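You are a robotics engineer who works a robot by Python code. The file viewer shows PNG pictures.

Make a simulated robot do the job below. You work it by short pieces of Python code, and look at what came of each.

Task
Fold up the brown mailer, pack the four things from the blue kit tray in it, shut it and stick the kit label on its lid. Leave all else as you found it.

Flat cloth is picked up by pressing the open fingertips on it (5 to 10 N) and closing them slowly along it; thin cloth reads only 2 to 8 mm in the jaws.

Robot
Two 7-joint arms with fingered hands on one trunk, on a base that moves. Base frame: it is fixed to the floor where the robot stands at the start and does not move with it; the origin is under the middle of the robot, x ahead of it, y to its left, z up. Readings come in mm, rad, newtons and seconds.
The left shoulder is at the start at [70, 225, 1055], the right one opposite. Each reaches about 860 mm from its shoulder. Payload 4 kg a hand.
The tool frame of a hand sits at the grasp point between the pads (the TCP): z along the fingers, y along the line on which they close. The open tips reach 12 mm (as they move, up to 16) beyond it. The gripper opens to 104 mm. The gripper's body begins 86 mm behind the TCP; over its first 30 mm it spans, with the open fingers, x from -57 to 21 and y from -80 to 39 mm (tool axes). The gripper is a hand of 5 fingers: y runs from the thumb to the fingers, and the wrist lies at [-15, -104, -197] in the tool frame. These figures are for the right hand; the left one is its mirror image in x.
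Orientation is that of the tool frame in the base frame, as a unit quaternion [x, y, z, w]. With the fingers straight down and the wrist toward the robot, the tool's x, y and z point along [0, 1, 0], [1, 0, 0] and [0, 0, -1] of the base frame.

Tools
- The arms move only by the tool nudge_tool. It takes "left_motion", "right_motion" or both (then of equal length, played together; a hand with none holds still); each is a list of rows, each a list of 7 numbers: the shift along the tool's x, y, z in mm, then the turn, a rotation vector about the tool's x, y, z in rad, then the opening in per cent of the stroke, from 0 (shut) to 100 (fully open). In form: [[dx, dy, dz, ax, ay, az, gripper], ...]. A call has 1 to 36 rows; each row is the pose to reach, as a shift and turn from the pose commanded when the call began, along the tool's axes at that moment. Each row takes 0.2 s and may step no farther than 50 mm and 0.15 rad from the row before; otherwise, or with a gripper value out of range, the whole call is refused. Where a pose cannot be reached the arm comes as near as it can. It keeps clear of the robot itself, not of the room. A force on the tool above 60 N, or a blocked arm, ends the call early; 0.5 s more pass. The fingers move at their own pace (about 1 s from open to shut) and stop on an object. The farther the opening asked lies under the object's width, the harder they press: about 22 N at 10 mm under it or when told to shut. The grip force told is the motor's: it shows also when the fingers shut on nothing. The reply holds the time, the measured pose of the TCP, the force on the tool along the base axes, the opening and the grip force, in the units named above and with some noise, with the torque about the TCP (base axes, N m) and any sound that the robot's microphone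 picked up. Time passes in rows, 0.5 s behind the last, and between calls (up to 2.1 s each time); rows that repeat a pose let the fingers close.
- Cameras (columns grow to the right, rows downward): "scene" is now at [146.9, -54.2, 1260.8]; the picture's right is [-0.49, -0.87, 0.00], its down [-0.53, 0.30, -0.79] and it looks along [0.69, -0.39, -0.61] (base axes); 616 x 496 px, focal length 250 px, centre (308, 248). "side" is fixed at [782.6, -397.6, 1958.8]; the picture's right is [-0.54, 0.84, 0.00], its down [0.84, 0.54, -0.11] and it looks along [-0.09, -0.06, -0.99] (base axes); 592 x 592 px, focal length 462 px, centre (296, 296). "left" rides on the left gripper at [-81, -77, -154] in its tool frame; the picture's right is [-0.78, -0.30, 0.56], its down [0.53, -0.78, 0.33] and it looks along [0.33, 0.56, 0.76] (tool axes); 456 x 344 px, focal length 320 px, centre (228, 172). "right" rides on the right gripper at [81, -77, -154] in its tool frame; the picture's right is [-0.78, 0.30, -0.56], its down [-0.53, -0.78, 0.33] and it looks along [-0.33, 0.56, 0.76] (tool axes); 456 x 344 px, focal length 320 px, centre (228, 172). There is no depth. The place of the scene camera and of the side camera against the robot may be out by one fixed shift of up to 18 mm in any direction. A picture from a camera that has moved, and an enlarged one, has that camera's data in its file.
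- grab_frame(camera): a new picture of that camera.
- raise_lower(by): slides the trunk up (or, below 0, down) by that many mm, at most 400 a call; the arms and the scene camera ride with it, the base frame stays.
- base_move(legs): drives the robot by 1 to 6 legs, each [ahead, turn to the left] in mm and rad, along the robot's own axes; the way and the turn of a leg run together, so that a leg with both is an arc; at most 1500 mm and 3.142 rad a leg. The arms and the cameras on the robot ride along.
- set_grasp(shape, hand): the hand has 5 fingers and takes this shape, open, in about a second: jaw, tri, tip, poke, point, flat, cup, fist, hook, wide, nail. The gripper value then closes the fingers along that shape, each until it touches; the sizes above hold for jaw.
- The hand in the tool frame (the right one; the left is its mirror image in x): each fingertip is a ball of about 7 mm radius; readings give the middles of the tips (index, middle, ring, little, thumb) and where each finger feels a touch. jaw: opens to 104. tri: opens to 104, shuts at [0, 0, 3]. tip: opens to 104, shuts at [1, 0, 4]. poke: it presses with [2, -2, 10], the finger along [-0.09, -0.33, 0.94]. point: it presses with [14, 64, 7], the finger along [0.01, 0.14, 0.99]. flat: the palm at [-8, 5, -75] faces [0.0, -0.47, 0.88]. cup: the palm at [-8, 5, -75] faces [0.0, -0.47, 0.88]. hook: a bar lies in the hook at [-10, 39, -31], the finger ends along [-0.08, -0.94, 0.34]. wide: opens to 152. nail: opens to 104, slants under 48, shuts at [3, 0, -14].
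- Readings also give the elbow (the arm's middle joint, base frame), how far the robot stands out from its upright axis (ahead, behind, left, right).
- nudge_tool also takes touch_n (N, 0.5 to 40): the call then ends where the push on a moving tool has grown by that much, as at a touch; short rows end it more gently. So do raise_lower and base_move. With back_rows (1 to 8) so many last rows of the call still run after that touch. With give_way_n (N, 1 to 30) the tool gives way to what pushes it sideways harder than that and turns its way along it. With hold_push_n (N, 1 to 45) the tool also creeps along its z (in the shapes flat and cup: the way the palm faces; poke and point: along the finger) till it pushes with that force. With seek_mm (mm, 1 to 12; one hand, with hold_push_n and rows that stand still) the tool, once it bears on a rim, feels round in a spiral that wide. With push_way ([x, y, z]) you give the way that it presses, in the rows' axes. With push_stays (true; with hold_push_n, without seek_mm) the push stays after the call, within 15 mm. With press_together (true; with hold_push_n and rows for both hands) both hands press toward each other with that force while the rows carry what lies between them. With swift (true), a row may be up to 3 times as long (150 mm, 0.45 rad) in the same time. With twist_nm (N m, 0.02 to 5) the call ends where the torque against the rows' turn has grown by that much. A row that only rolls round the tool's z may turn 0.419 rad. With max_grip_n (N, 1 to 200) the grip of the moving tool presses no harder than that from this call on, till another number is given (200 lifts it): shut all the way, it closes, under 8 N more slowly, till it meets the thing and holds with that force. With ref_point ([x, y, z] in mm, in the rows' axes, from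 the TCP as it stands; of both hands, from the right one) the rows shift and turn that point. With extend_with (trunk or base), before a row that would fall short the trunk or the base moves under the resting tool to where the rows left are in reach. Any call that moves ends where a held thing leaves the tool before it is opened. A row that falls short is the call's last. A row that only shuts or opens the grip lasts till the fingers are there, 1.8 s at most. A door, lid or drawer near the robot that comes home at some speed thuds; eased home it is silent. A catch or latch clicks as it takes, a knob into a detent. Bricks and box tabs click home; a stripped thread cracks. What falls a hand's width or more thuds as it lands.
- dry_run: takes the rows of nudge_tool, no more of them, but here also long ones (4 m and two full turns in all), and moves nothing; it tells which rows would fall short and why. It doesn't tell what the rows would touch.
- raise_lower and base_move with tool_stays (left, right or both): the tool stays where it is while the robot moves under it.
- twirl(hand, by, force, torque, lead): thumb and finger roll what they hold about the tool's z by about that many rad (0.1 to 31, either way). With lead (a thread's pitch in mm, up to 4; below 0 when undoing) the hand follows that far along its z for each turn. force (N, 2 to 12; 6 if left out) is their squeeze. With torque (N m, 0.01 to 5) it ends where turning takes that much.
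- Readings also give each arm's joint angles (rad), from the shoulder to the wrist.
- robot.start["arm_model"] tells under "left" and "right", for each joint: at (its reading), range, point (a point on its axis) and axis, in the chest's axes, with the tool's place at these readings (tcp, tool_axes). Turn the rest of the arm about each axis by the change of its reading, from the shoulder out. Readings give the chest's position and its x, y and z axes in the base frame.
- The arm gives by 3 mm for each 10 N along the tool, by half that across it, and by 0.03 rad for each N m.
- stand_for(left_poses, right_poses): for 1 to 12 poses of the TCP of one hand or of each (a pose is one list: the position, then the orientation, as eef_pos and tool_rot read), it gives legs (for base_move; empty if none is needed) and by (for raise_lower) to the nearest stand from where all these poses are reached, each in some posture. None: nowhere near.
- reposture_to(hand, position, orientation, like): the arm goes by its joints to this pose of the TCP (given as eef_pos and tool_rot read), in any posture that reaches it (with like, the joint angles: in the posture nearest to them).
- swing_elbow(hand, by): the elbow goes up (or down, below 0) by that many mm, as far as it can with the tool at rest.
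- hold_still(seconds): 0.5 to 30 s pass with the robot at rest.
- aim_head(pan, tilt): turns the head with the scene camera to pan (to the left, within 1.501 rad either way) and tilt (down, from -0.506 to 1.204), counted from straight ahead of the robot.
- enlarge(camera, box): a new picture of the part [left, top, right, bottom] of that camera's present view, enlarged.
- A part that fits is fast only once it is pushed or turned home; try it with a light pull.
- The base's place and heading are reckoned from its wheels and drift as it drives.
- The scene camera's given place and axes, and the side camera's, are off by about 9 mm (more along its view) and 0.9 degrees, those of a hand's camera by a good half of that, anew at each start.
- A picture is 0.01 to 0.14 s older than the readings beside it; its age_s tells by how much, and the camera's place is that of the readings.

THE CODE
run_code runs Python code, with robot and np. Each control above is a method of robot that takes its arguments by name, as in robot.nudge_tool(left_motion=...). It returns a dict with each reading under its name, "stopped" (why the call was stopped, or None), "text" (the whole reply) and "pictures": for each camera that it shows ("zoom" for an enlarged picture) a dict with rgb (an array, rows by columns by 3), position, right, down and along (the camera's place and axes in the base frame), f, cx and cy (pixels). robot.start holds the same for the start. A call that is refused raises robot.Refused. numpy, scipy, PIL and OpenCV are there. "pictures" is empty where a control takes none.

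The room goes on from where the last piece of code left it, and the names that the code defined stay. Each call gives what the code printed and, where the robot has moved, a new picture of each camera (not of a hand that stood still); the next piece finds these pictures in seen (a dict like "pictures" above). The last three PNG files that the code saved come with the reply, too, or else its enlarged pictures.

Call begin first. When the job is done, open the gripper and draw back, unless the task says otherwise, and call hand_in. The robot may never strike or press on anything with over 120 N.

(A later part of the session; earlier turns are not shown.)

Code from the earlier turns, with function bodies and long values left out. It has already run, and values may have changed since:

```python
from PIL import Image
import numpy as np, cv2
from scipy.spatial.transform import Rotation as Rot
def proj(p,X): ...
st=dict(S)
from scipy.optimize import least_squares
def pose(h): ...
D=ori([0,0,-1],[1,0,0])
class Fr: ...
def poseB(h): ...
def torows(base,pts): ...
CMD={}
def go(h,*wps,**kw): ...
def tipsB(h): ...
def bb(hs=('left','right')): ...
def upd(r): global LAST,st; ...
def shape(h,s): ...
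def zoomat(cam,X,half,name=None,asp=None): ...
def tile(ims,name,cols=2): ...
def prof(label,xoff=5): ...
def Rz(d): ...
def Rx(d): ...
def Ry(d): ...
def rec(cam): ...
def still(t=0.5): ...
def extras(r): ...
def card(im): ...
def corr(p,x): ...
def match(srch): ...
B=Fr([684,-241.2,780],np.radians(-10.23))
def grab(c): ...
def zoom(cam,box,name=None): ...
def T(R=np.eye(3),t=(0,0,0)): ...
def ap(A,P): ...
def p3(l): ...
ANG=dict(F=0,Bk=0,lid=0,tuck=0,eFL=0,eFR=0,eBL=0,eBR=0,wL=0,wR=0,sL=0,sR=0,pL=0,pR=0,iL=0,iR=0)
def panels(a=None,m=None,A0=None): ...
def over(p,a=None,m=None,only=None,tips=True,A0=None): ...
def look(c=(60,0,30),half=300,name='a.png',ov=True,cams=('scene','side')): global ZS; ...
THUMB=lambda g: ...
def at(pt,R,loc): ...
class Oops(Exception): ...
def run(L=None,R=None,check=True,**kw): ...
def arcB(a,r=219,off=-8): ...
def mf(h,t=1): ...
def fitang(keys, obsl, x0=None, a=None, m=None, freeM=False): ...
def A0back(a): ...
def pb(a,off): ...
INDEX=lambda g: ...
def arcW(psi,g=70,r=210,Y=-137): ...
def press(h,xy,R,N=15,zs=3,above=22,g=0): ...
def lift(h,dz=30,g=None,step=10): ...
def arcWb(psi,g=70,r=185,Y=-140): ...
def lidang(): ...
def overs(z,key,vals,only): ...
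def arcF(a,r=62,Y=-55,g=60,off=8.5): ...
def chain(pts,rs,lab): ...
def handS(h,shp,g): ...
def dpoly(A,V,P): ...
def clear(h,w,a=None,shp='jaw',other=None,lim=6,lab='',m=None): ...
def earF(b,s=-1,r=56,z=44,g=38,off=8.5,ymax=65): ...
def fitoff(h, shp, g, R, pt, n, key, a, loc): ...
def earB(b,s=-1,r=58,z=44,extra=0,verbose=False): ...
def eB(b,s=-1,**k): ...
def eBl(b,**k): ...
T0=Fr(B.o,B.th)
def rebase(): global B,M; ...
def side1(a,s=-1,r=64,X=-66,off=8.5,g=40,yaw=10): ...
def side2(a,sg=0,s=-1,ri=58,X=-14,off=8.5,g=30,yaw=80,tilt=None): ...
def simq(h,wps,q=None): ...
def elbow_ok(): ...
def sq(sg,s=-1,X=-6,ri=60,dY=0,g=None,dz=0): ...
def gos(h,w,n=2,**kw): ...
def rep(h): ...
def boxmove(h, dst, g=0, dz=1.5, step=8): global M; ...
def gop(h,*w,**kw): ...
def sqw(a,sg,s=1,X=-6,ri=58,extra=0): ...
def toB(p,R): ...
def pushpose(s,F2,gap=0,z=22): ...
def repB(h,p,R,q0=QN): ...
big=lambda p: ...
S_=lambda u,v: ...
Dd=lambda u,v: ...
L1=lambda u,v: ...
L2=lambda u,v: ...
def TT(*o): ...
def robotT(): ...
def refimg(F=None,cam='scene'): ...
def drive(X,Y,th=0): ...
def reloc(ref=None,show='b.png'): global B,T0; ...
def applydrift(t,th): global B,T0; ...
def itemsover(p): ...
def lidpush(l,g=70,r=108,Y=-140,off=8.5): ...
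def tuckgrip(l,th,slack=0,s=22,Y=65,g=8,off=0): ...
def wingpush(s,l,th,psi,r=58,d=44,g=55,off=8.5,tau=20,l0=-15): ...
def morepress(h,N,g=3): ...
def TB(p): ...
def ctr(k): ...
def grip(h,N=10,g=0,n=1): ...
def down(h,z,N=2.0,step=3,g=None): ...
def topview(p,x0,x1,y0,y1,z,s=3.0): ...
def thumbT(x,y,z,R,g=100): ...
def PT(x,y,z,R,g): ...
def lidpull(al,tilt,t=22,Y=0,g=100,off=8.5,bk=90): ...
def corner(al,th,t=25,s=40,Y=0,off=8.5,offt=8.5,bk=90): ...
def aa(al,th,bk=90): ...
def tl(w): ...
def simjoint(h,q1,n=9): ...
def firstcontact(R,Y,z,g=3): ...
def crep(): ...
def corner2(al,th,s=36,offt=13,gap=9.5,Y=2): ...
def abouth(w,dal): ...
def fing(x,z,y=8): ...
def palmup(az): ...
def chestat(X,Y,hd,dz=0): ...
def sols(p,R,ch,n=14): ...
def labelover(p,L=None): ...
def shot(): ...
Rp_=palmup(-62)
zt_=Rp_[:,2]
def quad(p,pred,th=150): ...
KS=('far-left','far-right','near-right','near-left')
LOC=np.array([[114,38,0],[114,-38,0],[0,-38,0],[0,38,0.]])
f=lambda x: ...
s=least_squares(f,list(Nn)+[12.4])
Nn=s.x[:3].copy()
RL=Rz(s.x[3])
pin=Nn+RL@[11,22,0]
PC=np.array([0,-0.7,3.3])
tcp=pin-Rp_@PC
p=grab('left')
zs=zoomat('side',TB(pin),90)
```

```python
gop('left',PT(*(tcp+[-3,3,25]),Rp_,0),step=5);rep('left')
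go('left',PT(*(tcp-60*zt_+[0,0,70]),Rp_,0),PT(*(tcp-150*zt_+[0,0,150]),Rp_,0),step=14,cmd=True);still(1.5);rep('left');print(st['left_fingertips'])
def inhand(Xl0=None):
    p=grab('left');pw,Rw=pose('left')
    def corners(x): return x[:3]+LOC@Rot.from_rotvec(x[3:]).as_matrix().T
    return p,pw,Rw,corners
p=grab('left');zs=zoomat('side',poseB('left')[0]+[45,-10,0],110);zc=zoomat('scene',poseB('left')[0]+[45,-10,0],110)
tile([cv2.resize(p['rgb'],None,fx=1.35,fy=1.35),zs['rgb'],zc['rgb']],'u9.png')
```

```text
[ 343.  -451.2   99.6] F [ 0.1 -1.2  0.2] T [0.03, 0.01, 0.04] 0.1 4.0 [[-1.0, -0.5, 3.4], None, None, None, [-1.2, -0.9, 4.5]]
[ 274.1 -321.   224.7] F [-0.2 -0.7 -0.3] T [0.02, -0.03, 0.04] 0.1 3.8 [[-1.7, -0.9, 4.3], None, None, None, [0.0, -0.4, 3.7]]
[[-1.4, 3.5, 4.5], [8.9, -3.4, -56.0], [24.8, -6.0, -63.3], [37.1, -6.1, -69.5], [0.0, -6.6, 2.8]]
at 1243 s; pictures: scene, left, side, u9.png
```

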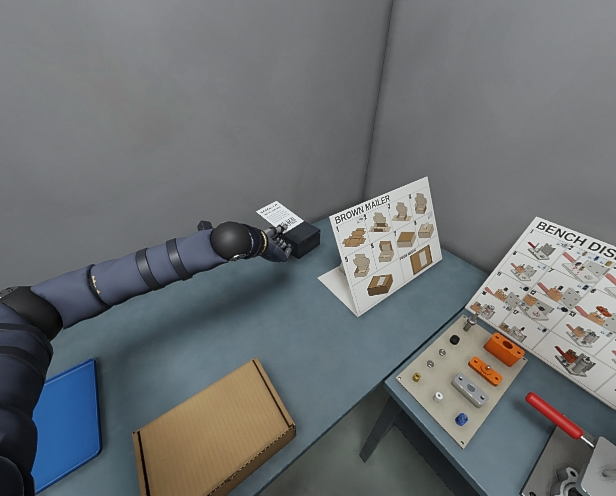

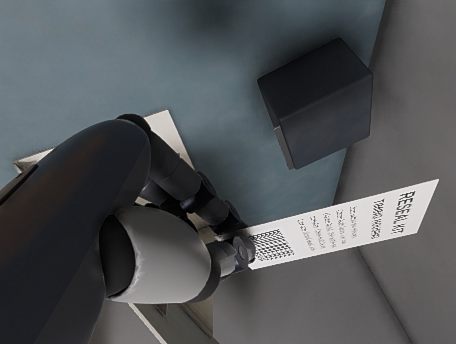

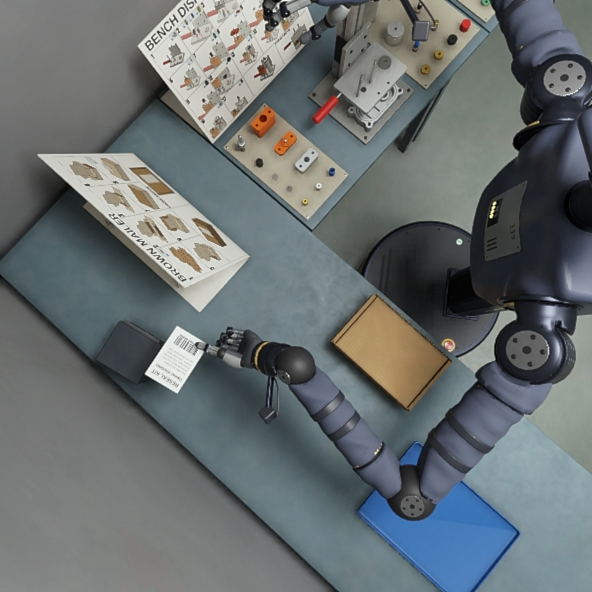

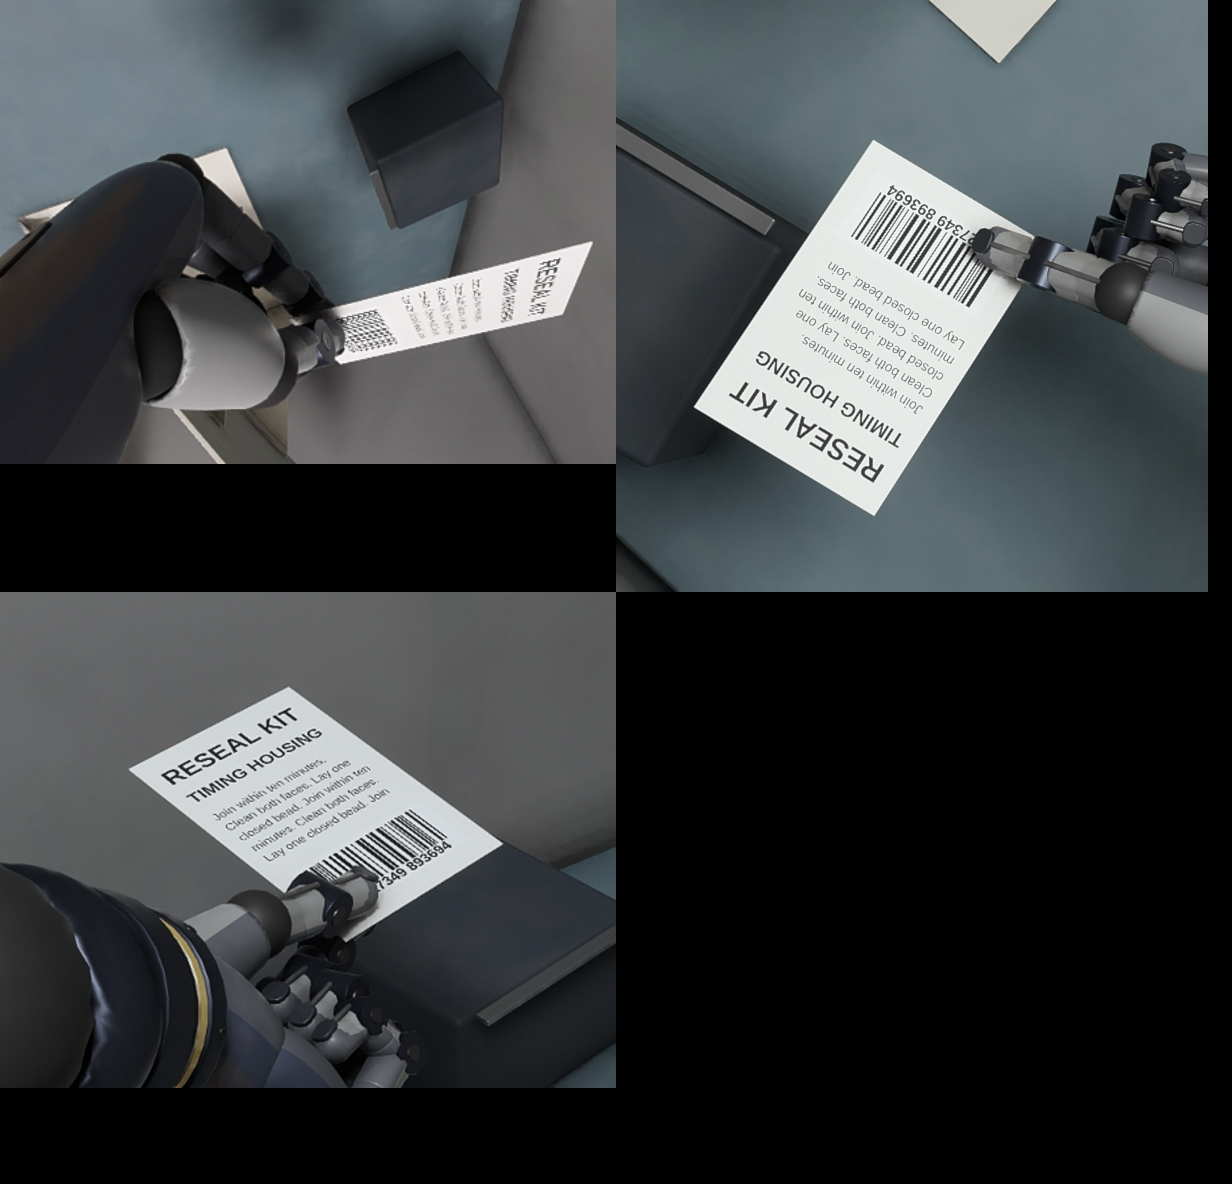

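```python
def fitlabel(obs,x0,wpin=2.0):
    pw,Rw=pose('left');ft=np.array(st['left_fingertips']);pc_=(ft[0]+ft[4])/2
    def f(x):
        Rm=Rot.from_rotvec(x[3:]).as_matrix();C=pw+(x[:3]+LOC@Rm.T)@Rw.T
        o=[((proj(p,C[i])-[u,v])*320/p['f']*w) for p,i,u,v,w in obs]
        return np.r_[np.concatenate(o),wpin*(pc_-x[:3])@Rm[:,2]]
    s=least_squares(f,x0);Rm=Rot.from_rotvec(s.x[3:]).as_matrix()
    print('res',s.fun.round(1),'\npinch in label',(pc_-s.x[:3])@Rm,'\naxes in tool',Rm.round(3).tolist());return s.x
Rl0=Rp_.T@RL;x0=np.r_[PC-Rl0@[12,23,0],Rot.from_matrix(Rl0).as_rotvec()]
zl=zoom('left',[236,140,456,306]);Image.fromarray(cv2.resize(zl['rgb'],None,fx=2,fy=2)).save('u10.png')
XL=fitlabel([(p,0,439,179.3,1),(p,1,417,234,1),(p,2,251,269.5,1),(zc,0,129,769-592,1),(zc,1,289,686-592,1),(zc,2,503,844-592,1),(zc,3,347,941-592,1)],x0)
r=upd(robot.raise_lower(by=110));extras(r);CMD.clear()
upd(robot.aim_head(pan=0.0,tilt=0.8))
drive(-533,207,-9.5);bb()
```

```text
res [ 0.   0.8 -0.6 -0.6  0.3  1.3 -0.8 -0.  -1.2  0.1 -0.9 -0.2 -0.7 -0.1  1. ] 
pinch in label [11.9 22.   0.5] 
axes in tool [[-0.948, -0.27, 0.171], [-0.185, 0.027, -0.982], [0.261, -0.962, -0.076]]
[[0, 0.3160517914154507], [-227.16714284036937, 0], [0, 0.480236736188092]]
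(array([-531.9,  204.7]), np.float64(-9.058165177851365))
left pB [170.2 370.2 334.8] FB [-0.9 -0.2  0.4] open 0.1 g 3.9 q [0.9, 1.04, -0.99, 1.9, -2.5, 0.93, 0.82] elb [566.0, 461.2, 1199.9]
    left_touch [[-1.1, 0.2, 3.8], None, None, None, [-1.0, -0.1, 4.6]]
right pB [ -27.3 -129.5  599.7] FB [-0.1  1.1  0.4] open 62.6 g 0.1 q [1.28, 1.22, -0.69, 2.21, 0.99, -0.95, 0.74] elb [207.6, -505.8, 1282.9]
at 1251 s; pictures: scene, right, left, side, u10.png
```

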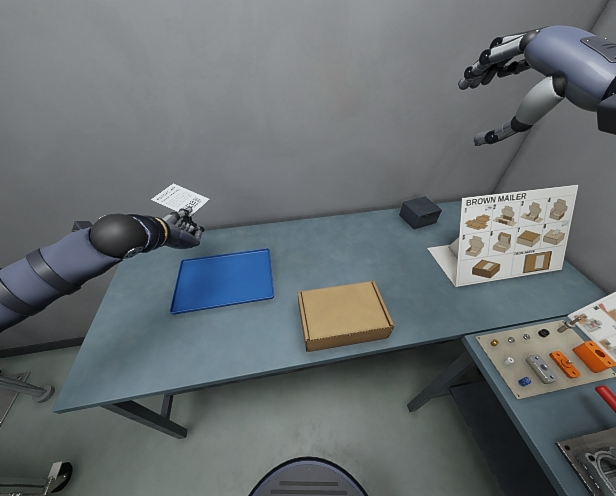

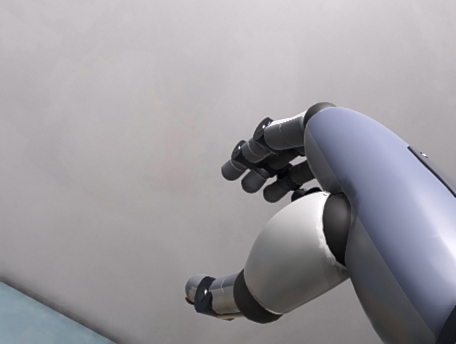

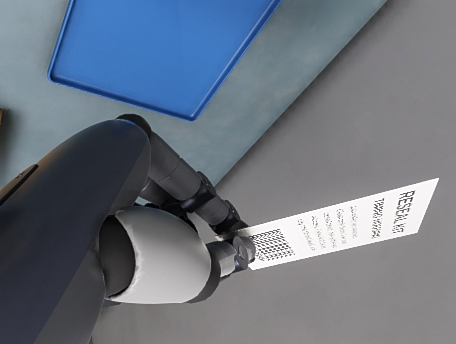

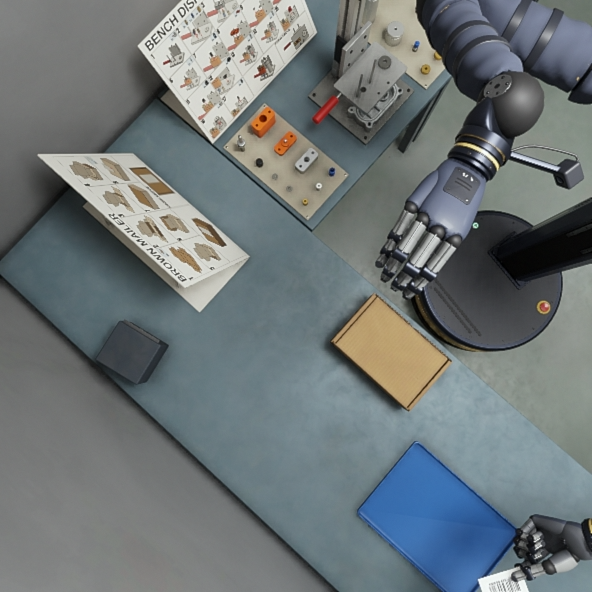

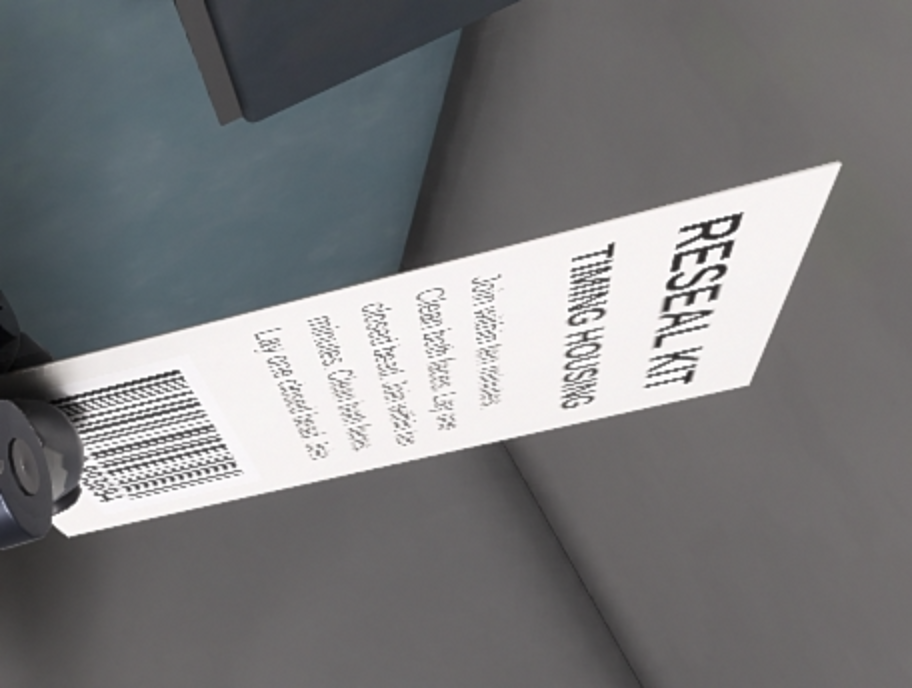

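```python
ANG.update(aa(-1.6,90));ANG.update(wL=95,wR=95)
r=upd(robot.raise_lower(by=-90));extras(r);CMD.clear()
shape('right','tip')
gop('right',(np.array([-20,-170,330.]),Rz(25)@Ry(-25)@D,40),(np.array([10,-190,200.]),Rz(70)@Ry(-5)@D,40),step=30)
bb()
look(c=(0,0,60),half=170,name='v1.png',ov=False)
pr=grab('right')
tile([over(z,only=['F','sL','sR','lid','pL','pR']) for z in ZS.values()]+[cv2.resize(over(pr,only=['F','sL','sR','lid','pL','pR']),None,fx=1.35,fy=1.35),cv2.resize(pr['rgb'],None,fx=1.35,fy=1.35)],'v1b.png')
```

```text
left pB [171.  370.5 244. ] FB [0.2 0.6 0.5] open 0.1 g 3.8 q [0.9, 1.04, -0.99, 1.9, -2.5, 0.93, 0.82] elb [566.8, 462.5, 1109.6]
    left_touch [[-0.1, 0.4, 3.7], None, None, None, [-0.7, -1.3, 3.3]]
right pB [   7.2 -189.6  199.3] FB [-0.2  0.7  0.5] open 41.6 g 0.1 q [1.13, 0.87, -0.96, 1.25, 1.88, -1.4, -1.13] elb [305.6, -477.0, 1125.3]
at 1257 s; pictures: scene, right, left, side, v1.png, v1b.png
```

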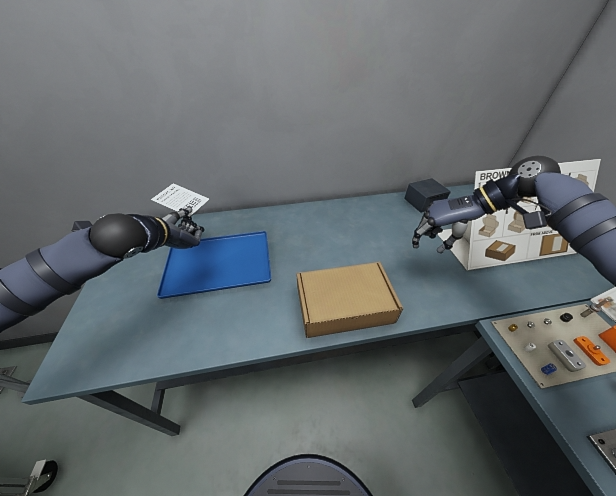

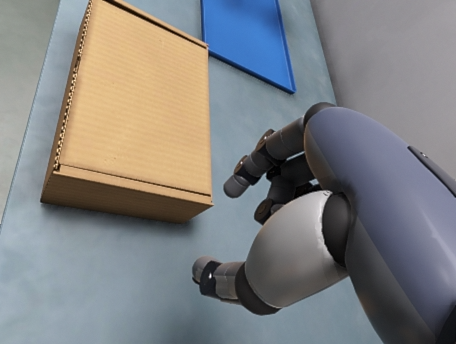

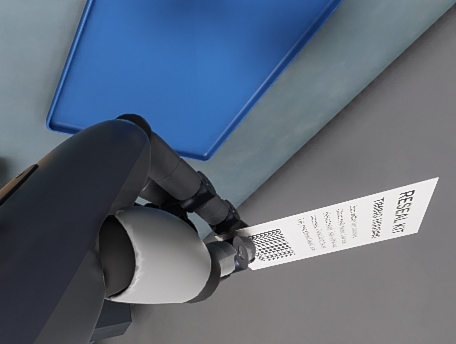

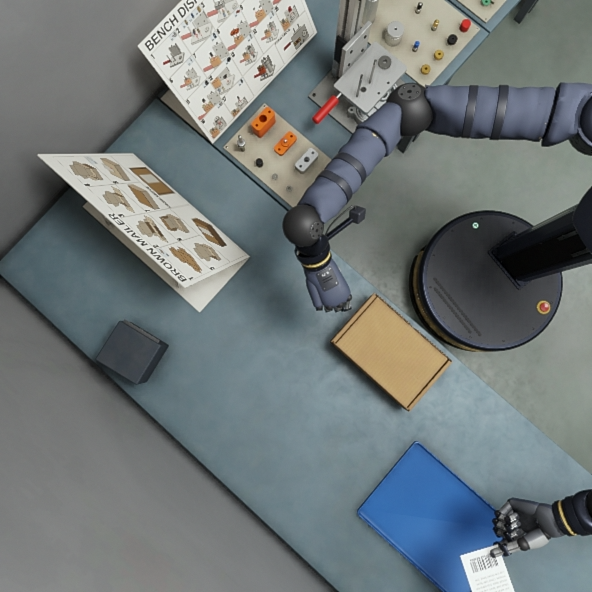

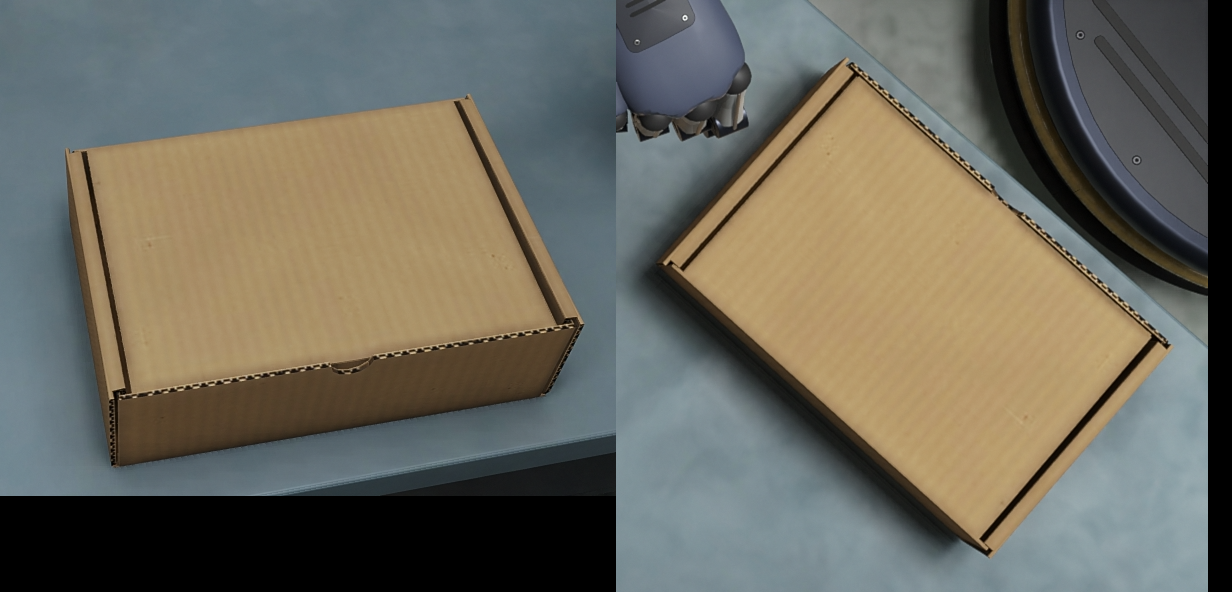

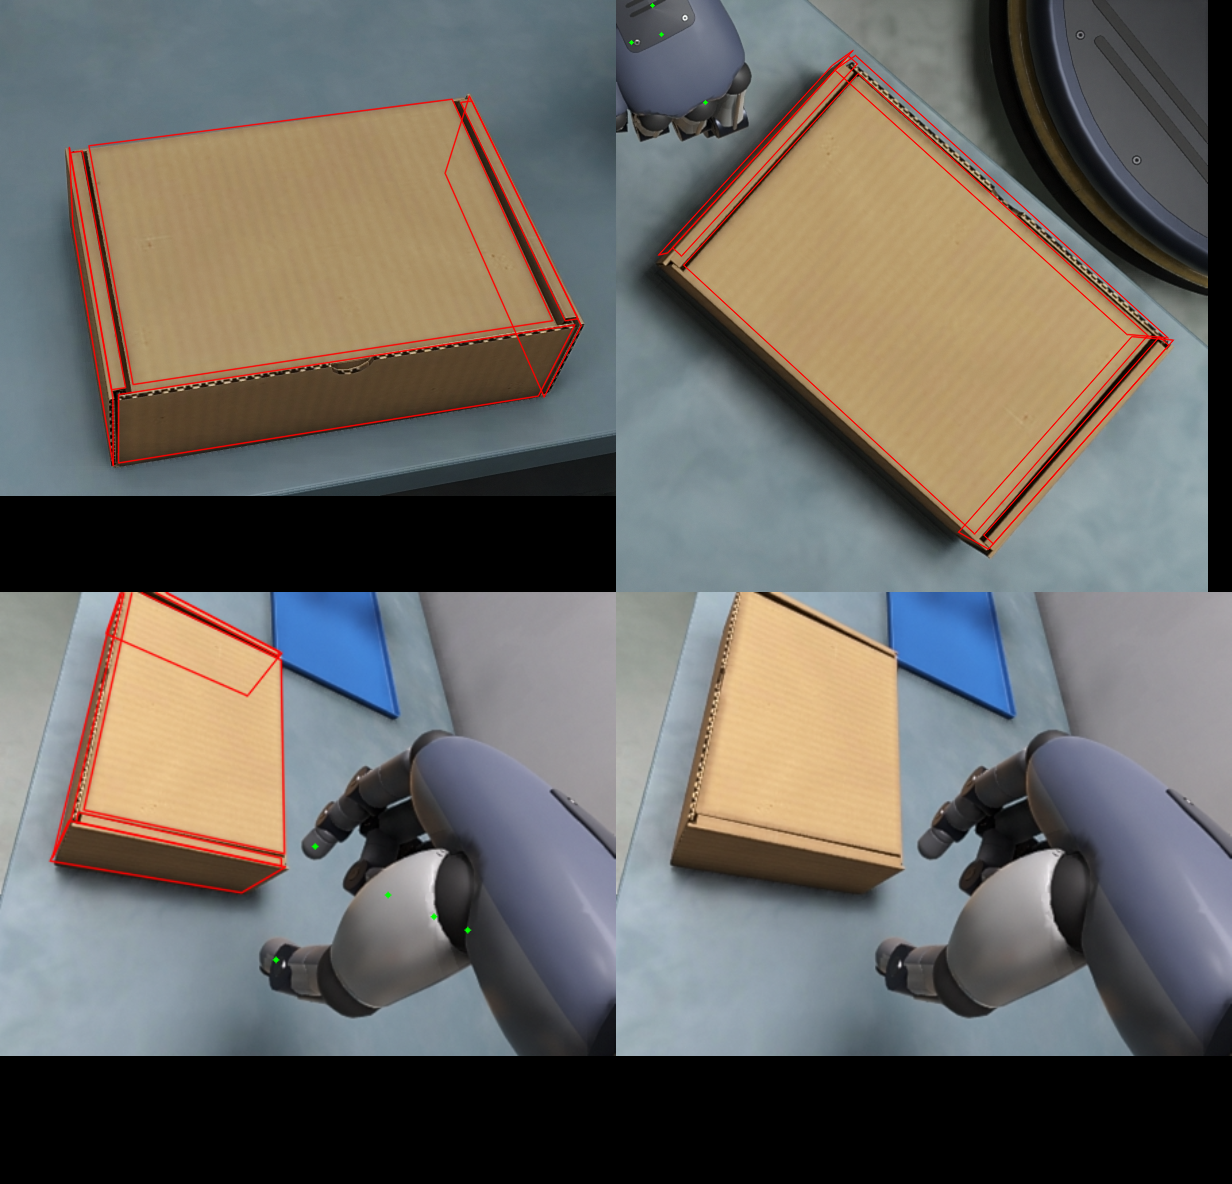

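```python
M=[0.5,0.5,0];rebase()
def labpose(phi,far=(57,-20,78.3),XL_=None,yaw=0,roll=0):
    x=XL if XL_ is None else XL_
    Rlab=Rz(yaw)@Ry(phi)@Rx(roll);Rm=Rot.from_rotvec(x[3:]).as_matrix()
    N_=np.array(far,float)-Rlab@[114,0,0];Rh=Rlab@Rm.T
    return (N_-Rh@x[:3],Rh,0)
RPIN=Rz(90)@D
wpin=(np.array([47,-20,93.]),RPIN,40)
for phi in(14,17,20,23,26):
    w=labpose(phi);clear('left',w,shp='tip',other=('tip',40,wpin[0],wpin[1]),lim=14,lab=str((phi,w[0].round())))
w=labpose(22)
pathL=[(np.array([110,250,230.]),Rz(-25)@poseB('left')[1],0),(w[0]+[0,50,90],labpose(8)[1],0),labpose(22,far=(57,-20,108))]
simq('left',pathL+[w]);go('left',*pathL,w,dry=True)
go('right',(wpin[0]+[10,-60,60],RPIN,40),(wpin[0]+[0,0,30],RPIN,40),wpin,dry=True)
```

```text
box in table frame [-5.3 21.3  0. ] 0.0
(14, array([-44.,   5., 103.])) index-F 2; middle-F -2; palm-F 3; ring-F 8; index-lid -2; middle-lid -0; palm-lid 2; index-tuck 0; middle-tuck 1; palm-tuck 4; palm-wL 13
(17, array([-43.,   5., 108.])) index-F 6; middle-F 4; palm-F 9; index-lid 4; middle-lid 6; palm-lid 9; index-tuck 6; middle-tuck 8; palm-tuck 10
(20, array([-41.,   5., 113.])) index-F 12; middle-F 11; index-lid 11; middle-lid 13; index-tuck 13
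(23, array([-39.,   5., 118.])) 
(26, array([-37.,   5., 123.])) 
   q [0.82, 0.95, -0.95, 1.98, -2.3, 0.83, 0.43] err 0.0 elb [ 571.5  440.9 1080.1] wr [ 697.8  159.2 1114.2]
   q [1.08, 0.65, -1.29, 1.93, -1.75, 0.84, 0.16] err 0.0 elb [ 628.5  342.2 1087.3] wr [ 655.    33.7 1112.1]
   q [1.04, 0.47, -1.34, 1.66, -1.55, 0.83, 0.07] err 0.0 elb [ 628.7  285.9 1060.8] wr [ 677.2  -20.8 1055.1]
   q [0.98, 0.45, -1.35, 1.61, -1.56, 0.8, 0.0] err 0.0 elb [ 620.8  283.9 1046.1] wr [ 677.2  -20.8 1025.4]
  dry: every row is in reach
  dry: every row is in reach
at 1257 s; pictures: scene, side
```

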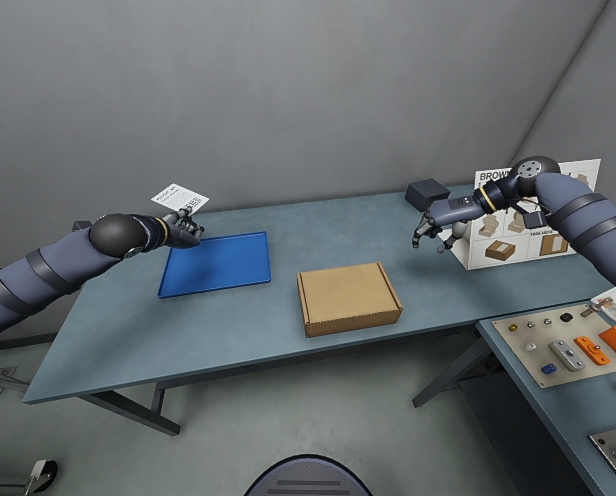

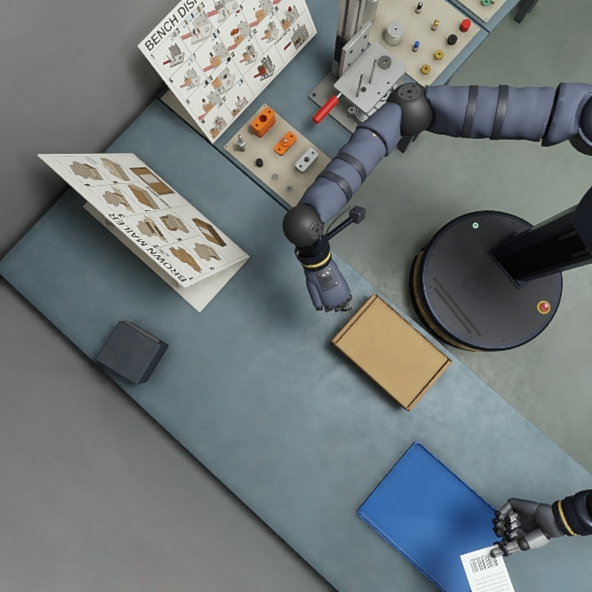

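```python
pathL[-1]=labpose(21,far=(57,-20,103))
go('left',*pathL,step=18,astep=0.08);still(1);rep('left');print(st['left_fingertips'])
def labcorners(x=None):
    x=XL if x is None else x;pw,Rw=pose('left');return pw+(x[:3]+LOC@Rot.from_rotvec(x[3:]).as_matrix().T)@Rw.T
TG=np.array([[57,18,78.2],[57,-58,78.2],[-57,-58,75],[-57,18,75.]])
def lov(p,held=True):
    im=over(p,only=['lid','pL','pR'],tips=False)
    for C,col in(([(labcorners(),(255,0,255))] if held else [])+[(B.w(TG),(0,160,255))]):
        cv2.polylines(im,[np.round((proj(p,C)-.5)*16).astype(np.int32)],True,col,1,cv2.LINE_AA,4)
    return im
zc=zoomat('scene',(0,-10,90),130);zs=zoomat('side',(0,-10,90),140);pl=grab('left');pr=grab('right')
tile([lov(zc),lov(zs),cv2.resize(lov(pl),None,fx=1.35,fy=1.35),cv2.resize(lov(pr),None,fx=1.35,fy=1.35)],'v2.png')
```

```text
[-40.3   6.  140.4] F [0.  0.3 0.2] T [-0.0, 0.02, 0.02] 0.1 3.7 [[-1.4, 0.2, 3.8], None, None, None, [-0.4, -0.7, 4.4]]
[[-1.4, 3.5, 4.5], [8.9, -3.4, -56.0], [24.8, -6.0, -63.3], [37.1, -6.1, -69.5], [0.0, -6.6, 2.8]]
at 1264 s; pictures: scene, left, side, v2.png
```

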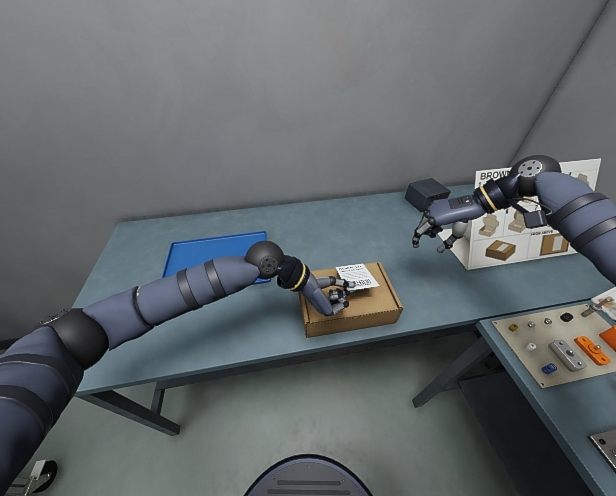

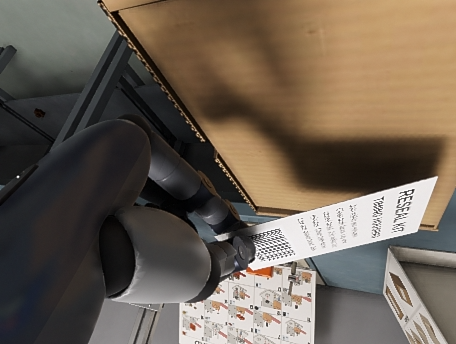

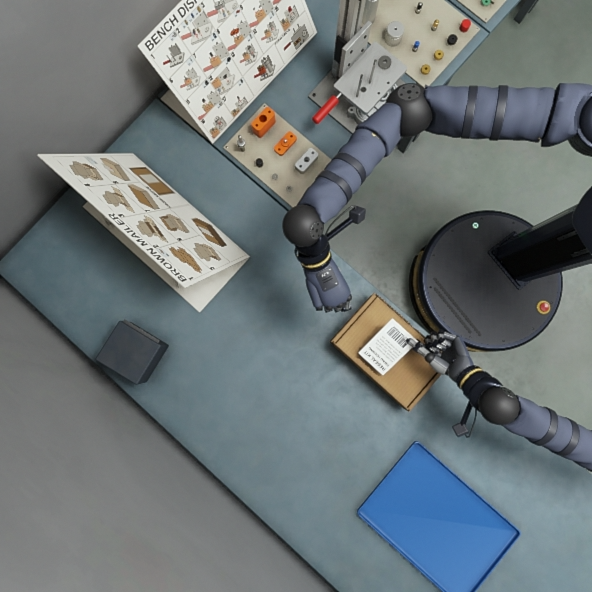

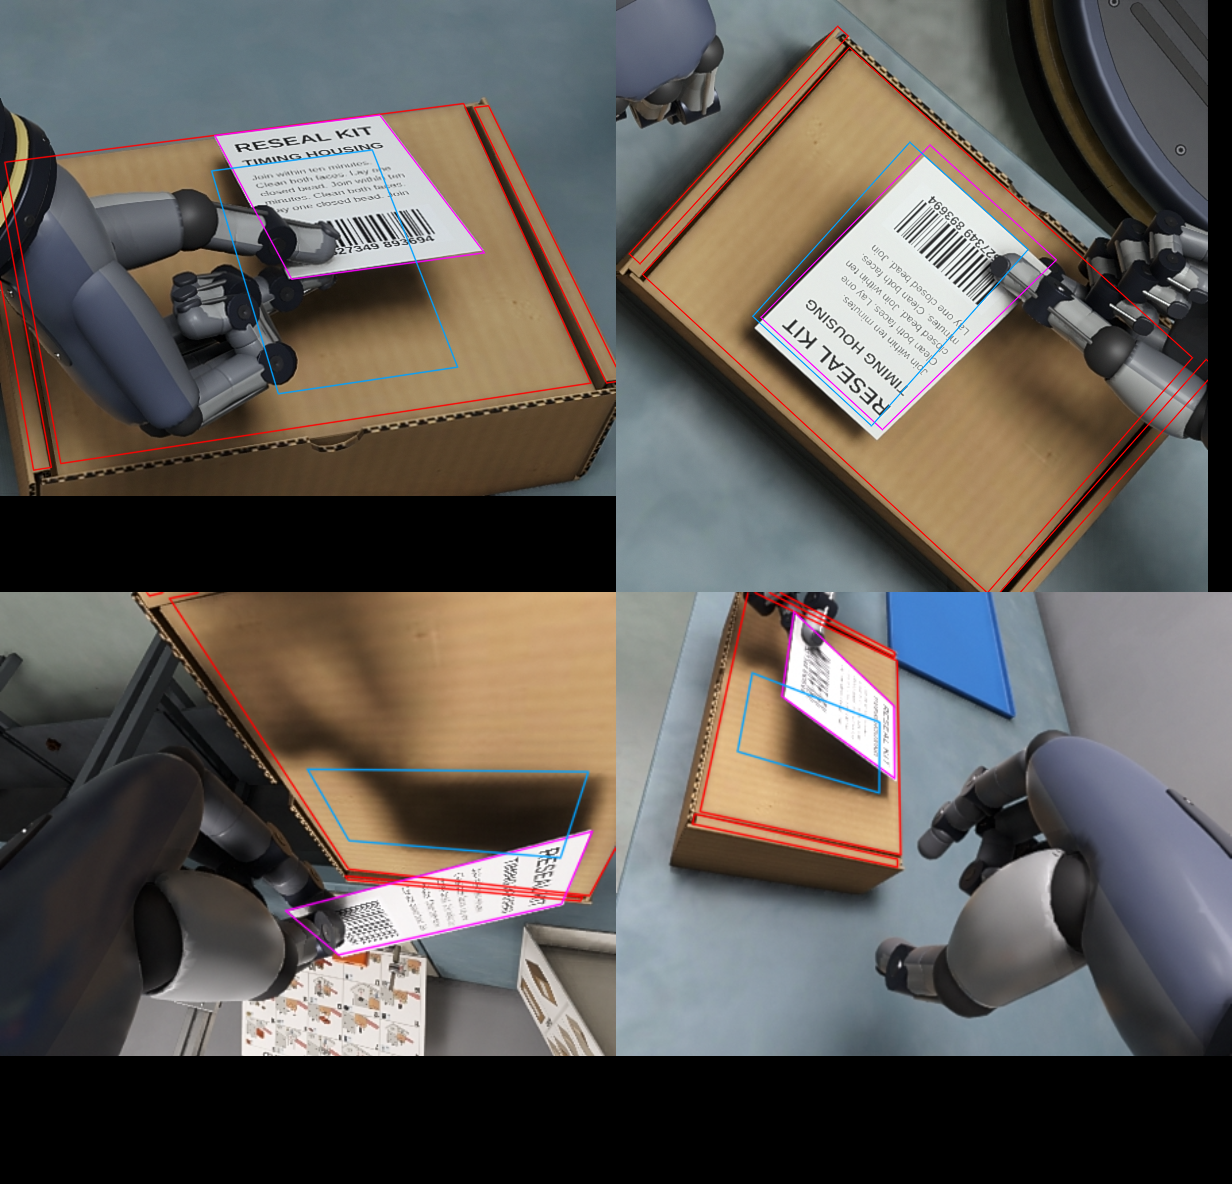

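```python
go('left',labpose(21,far=(57,-20,84)),step=6,cmd=True)
go('left',labpose(21,far=(57,-20,77.5)),step=2,cmd=True);still(0.7);rep('left');print(B.l(labcorners()))
RPIN=Rz(90)@D
go('right',(np.array([50,-90,150.]),RPIN,40),(np.array([48,-21,115.]),RPIN,40),step=22);still(0.6);rep('right');print(tipsB('right'))
zc=zoomat('scene',(0,-10,90),130);zs=zoomat('side',(0,-10,90),140);pl=grab('left');pr=grab('right')
tile([lov(zc),lov(zs),cv2.resize(lov(pl),None,fx=1.35,fy=1.35),cv2.resize(lov(pr),None,fx=1.35,fy=1.35)],'v3.png')
```

```text
[-39.3   5.4 114.6] F [-0.1 -0.2 -0.1] T [-0.01, 0.02, 0.01] 0.1 3.8 [[-1.0, 0.7, 3.9], None, None, None, [-0.5, -1.2, 3.6]]
[[ 57.9  18.   77.6]
 [ 57.7 -58.   77.3]
 [-48.5 -57.9 118.6]
 [-48.4  18.1 118.8]]
[ 49.9 -20.5 115.2] F [-0.4  0.7 -0.3] T [0.01, -0.02, 0.03] 41.6 0.2 None
[[ 50.1   7.9 111.4]
 [ 59.1 -25.2 162.5]
 [ 75.1 -27.4 170.2]
 [ 85.8 -28.5 176.7]
 [ 49.7 -49.7 111.9]]
at 1270 s; pictures: scene, right, left, side, v3.png
```

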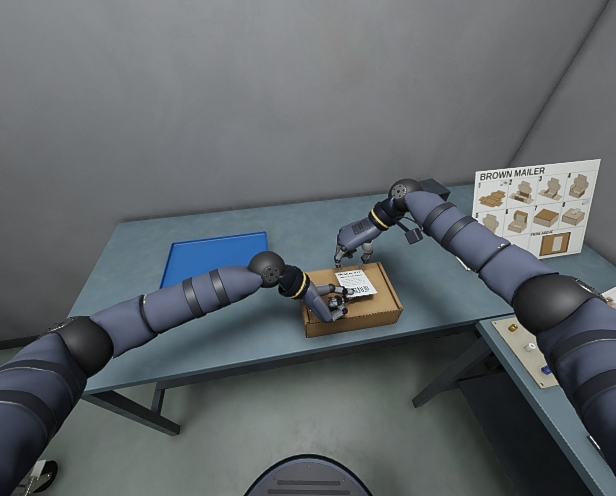

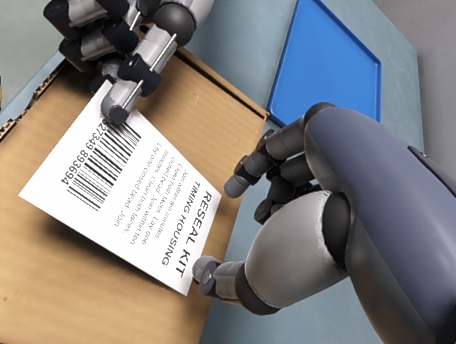

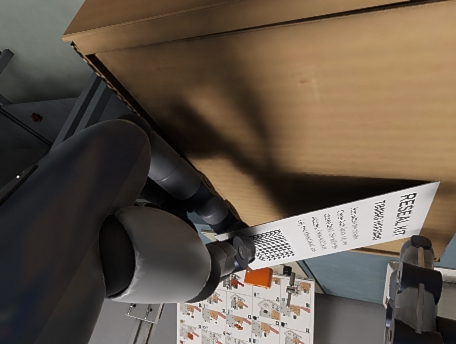

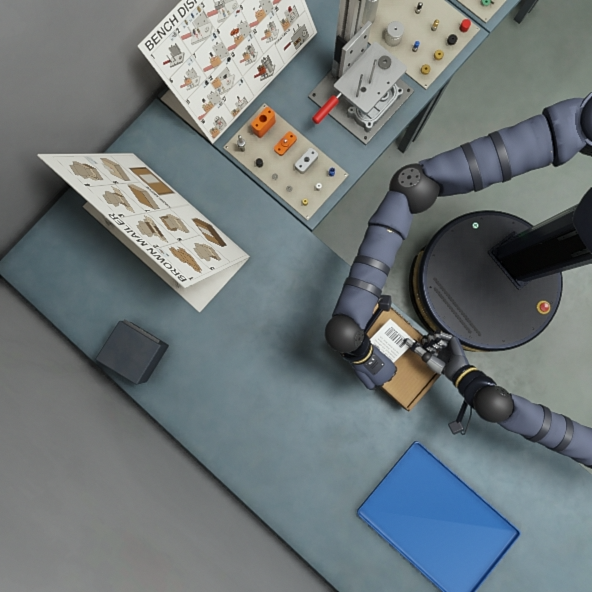

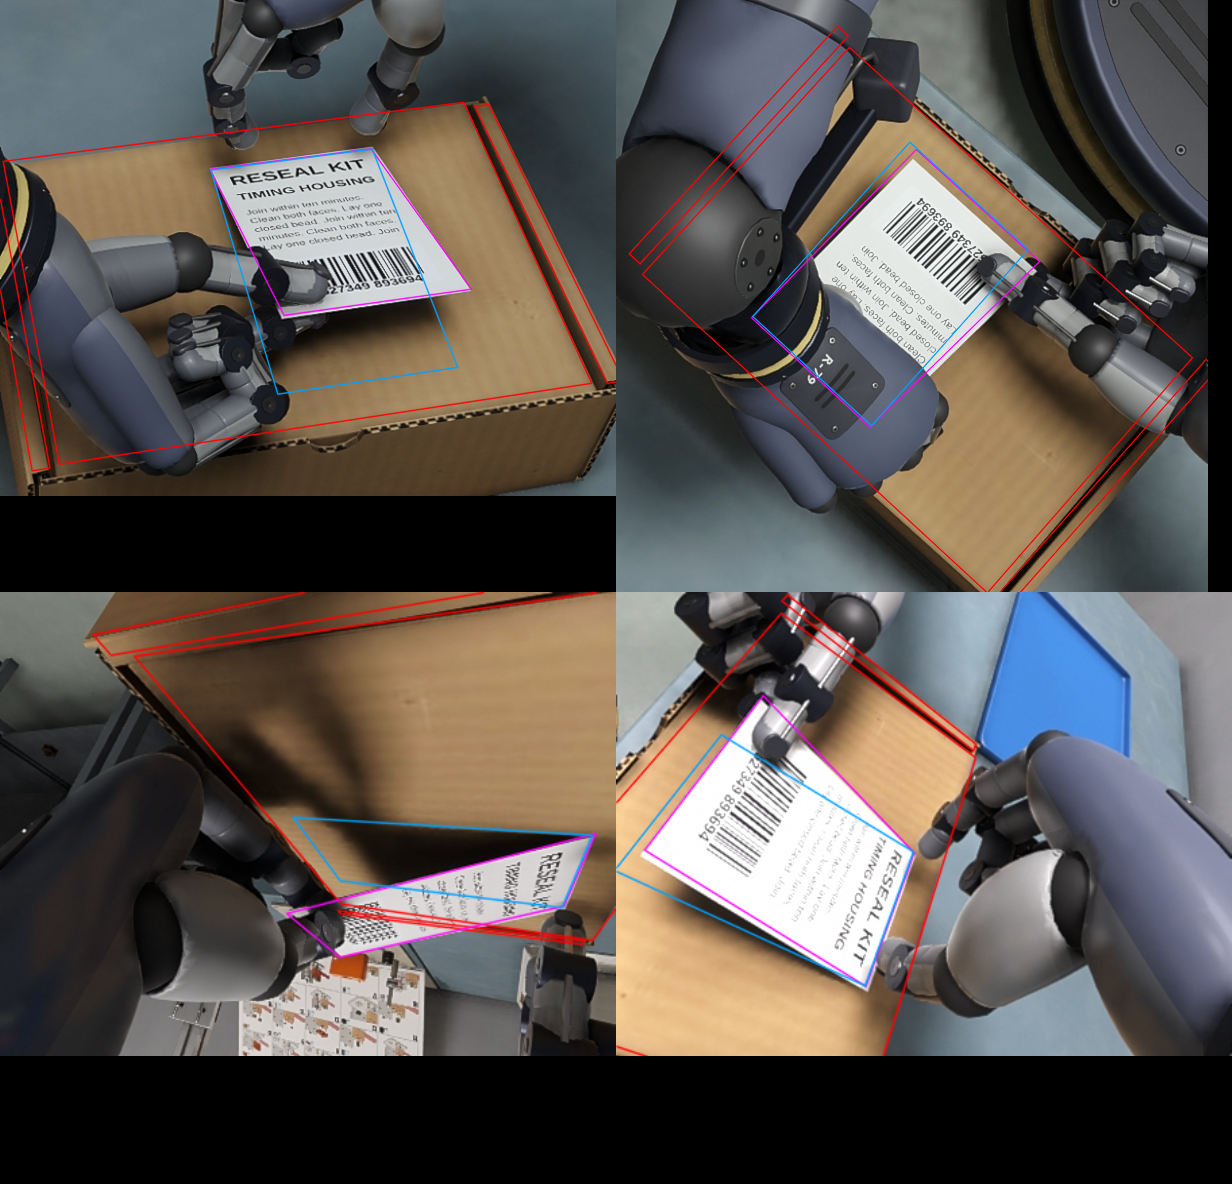

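```python
go('right',(np.array([48,-20,106.]),RPIN,34),(np.array([48,-20,104.]),RPIN,34),step=5);still(0.5);rep('right')
down('right',88,N=1.6,step=1.5)
morepress('right',2.5,g=34);rep('left')
zc=zoomat('scene',(0,-10,90),130);pr=grab('right')
tile([lov(zc),cv2.resize(lov(pr),None,fx=1.35,fy=1.35)],'v4.png')
```

```text
[ 48.3 -21.6 104.1] F [-0.5 -0.4  0.1] T [0.03, -0.02, -0.03] 35.8 0.1 None
  >> stopped in row 8 (right hand): the force on the tool changed by as much as was asked; the commanded pose now lies on the row's line, as far along as the tool got
[ 48.6 -20.   96. ] F [-0.1  0.4  0.8] T [-0.02, -0.0, -0.02] 35.9 0.1 [None, None, None, None, [4.3, -28.6, 11.6]]
right pB [ 48.8 -20.   95.8] FB [-0.1 -0.4  2.1] open 35.9 g 0.0 q [1.12, 0.42, -1.11, 1.02, 1.7, -1.36, -1.3] elb [414.6, -381.8, 1083.7]
    right_touch [None, None, None, None, [3.5, -29.1, 12.4]]
[-39.4   5.6 114.6] F [ 0.1 -0.5  0. ] T [-0.02, 0.01, -0.02] 0.1 3.9 [[-0.2, 0.1, 5.1], None, None, None, [-1.4, -0.9, 4.9]]
at 1275 s; pictures: scene, right, side, v4.png
```

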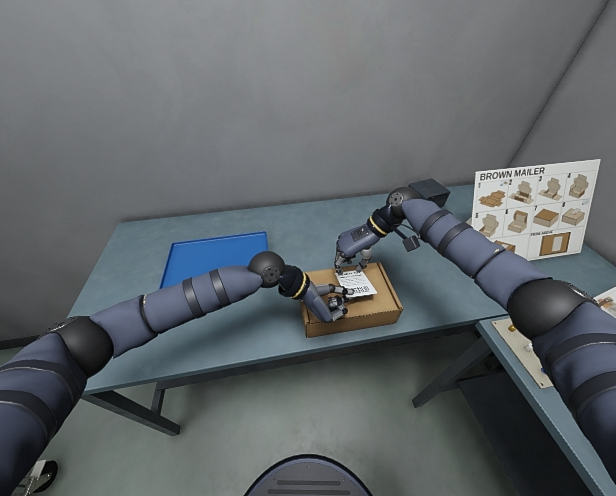

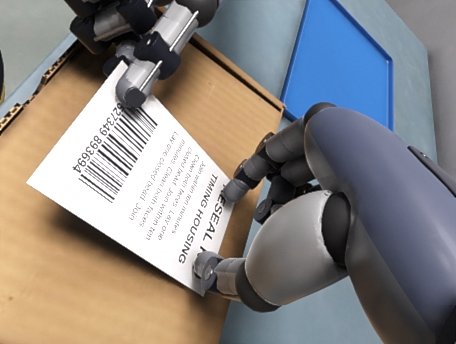

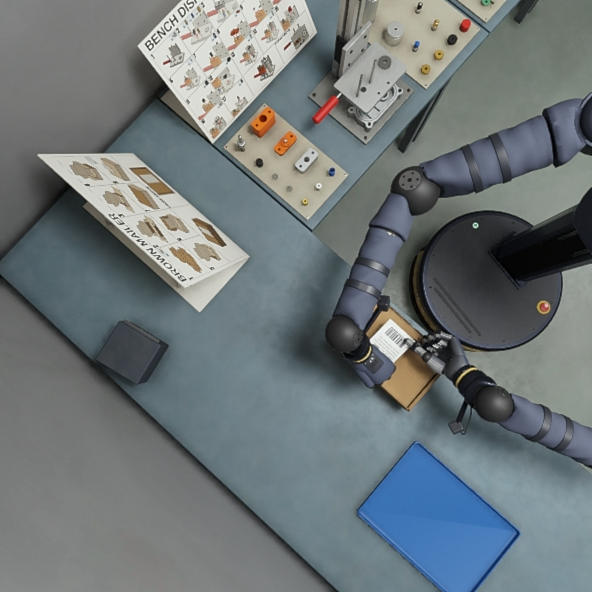

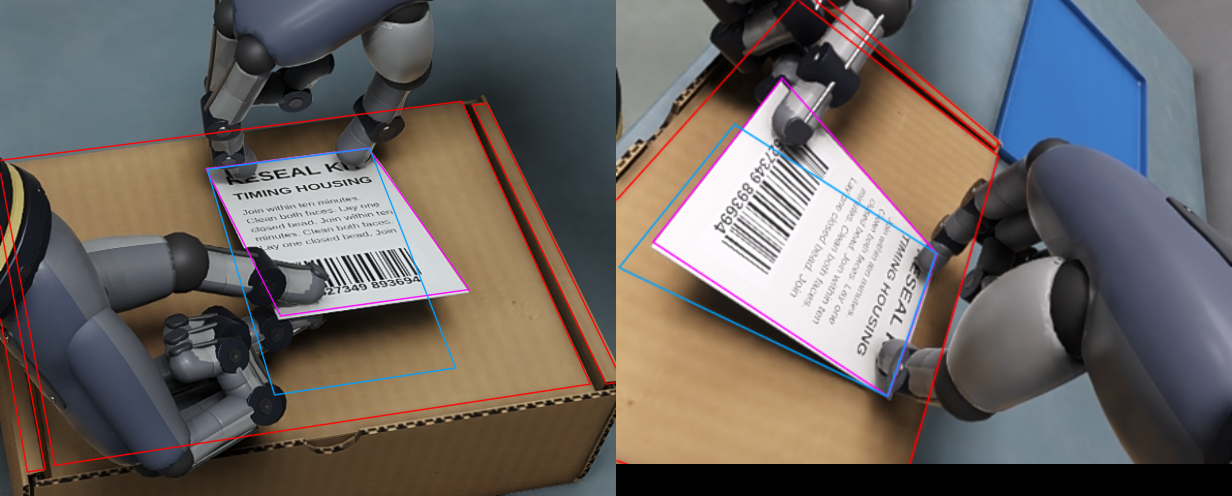

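```python
p,R=CMD['left']
for w in((p,R,10),(p+[-15,0,3],R,10),(p+[-35,0,7],R,10)): clear('left',w,shp='tip',lim=10)
grip('left',4,g=10);rep('right')
gop('left',(p+[-15,0,3],R,10),(p+[-35,0,8],R,10),step=4,cmd=True);still(0.8);rep('left');rep('right')
gop('left',(p+[-45,60,50],R,30),step=15,cmd=True)
zc=zoomat('scene',(0,-10,80),130);pr=grab('right');zs=zoomat('side',(0,-10,80),140)
tile([lov(zc,False),cv2.resize(lov(pr,False),None,fx=1.35,fy=1.35)],'v5.png')
```

```text
[-39.4   5.7 114.7] F [-0.6  0.8 -0.8] T [0.04, 0.02, 0.05] 11.4 0.1 None
[ 48.6 -20.4  93.2] F [0.4 0.6 1.1] T [-0.04, -0.03, 0.03] 36.0 0.0 [[2.9, 26.8, 12.4], None, None, None, [4.8, -28.8, 12.2]]
[-76.    5.7 122.3] F [-1.1  0.6 -0.8] T [-0.02, 0.01, 0.01] 9.6 0.0 None
[ 47.3 -18.2  88.5] F [ 0.1 -0.6  2.6] T [-0.01, -0.03, 0.01] 35.4 0.0 [[2.6, 26.5, 11.8], None, None, None, [3.8, -28.8, 10.8]]
at 1281 s; pictures: scene, right, left, side, v5.png
```

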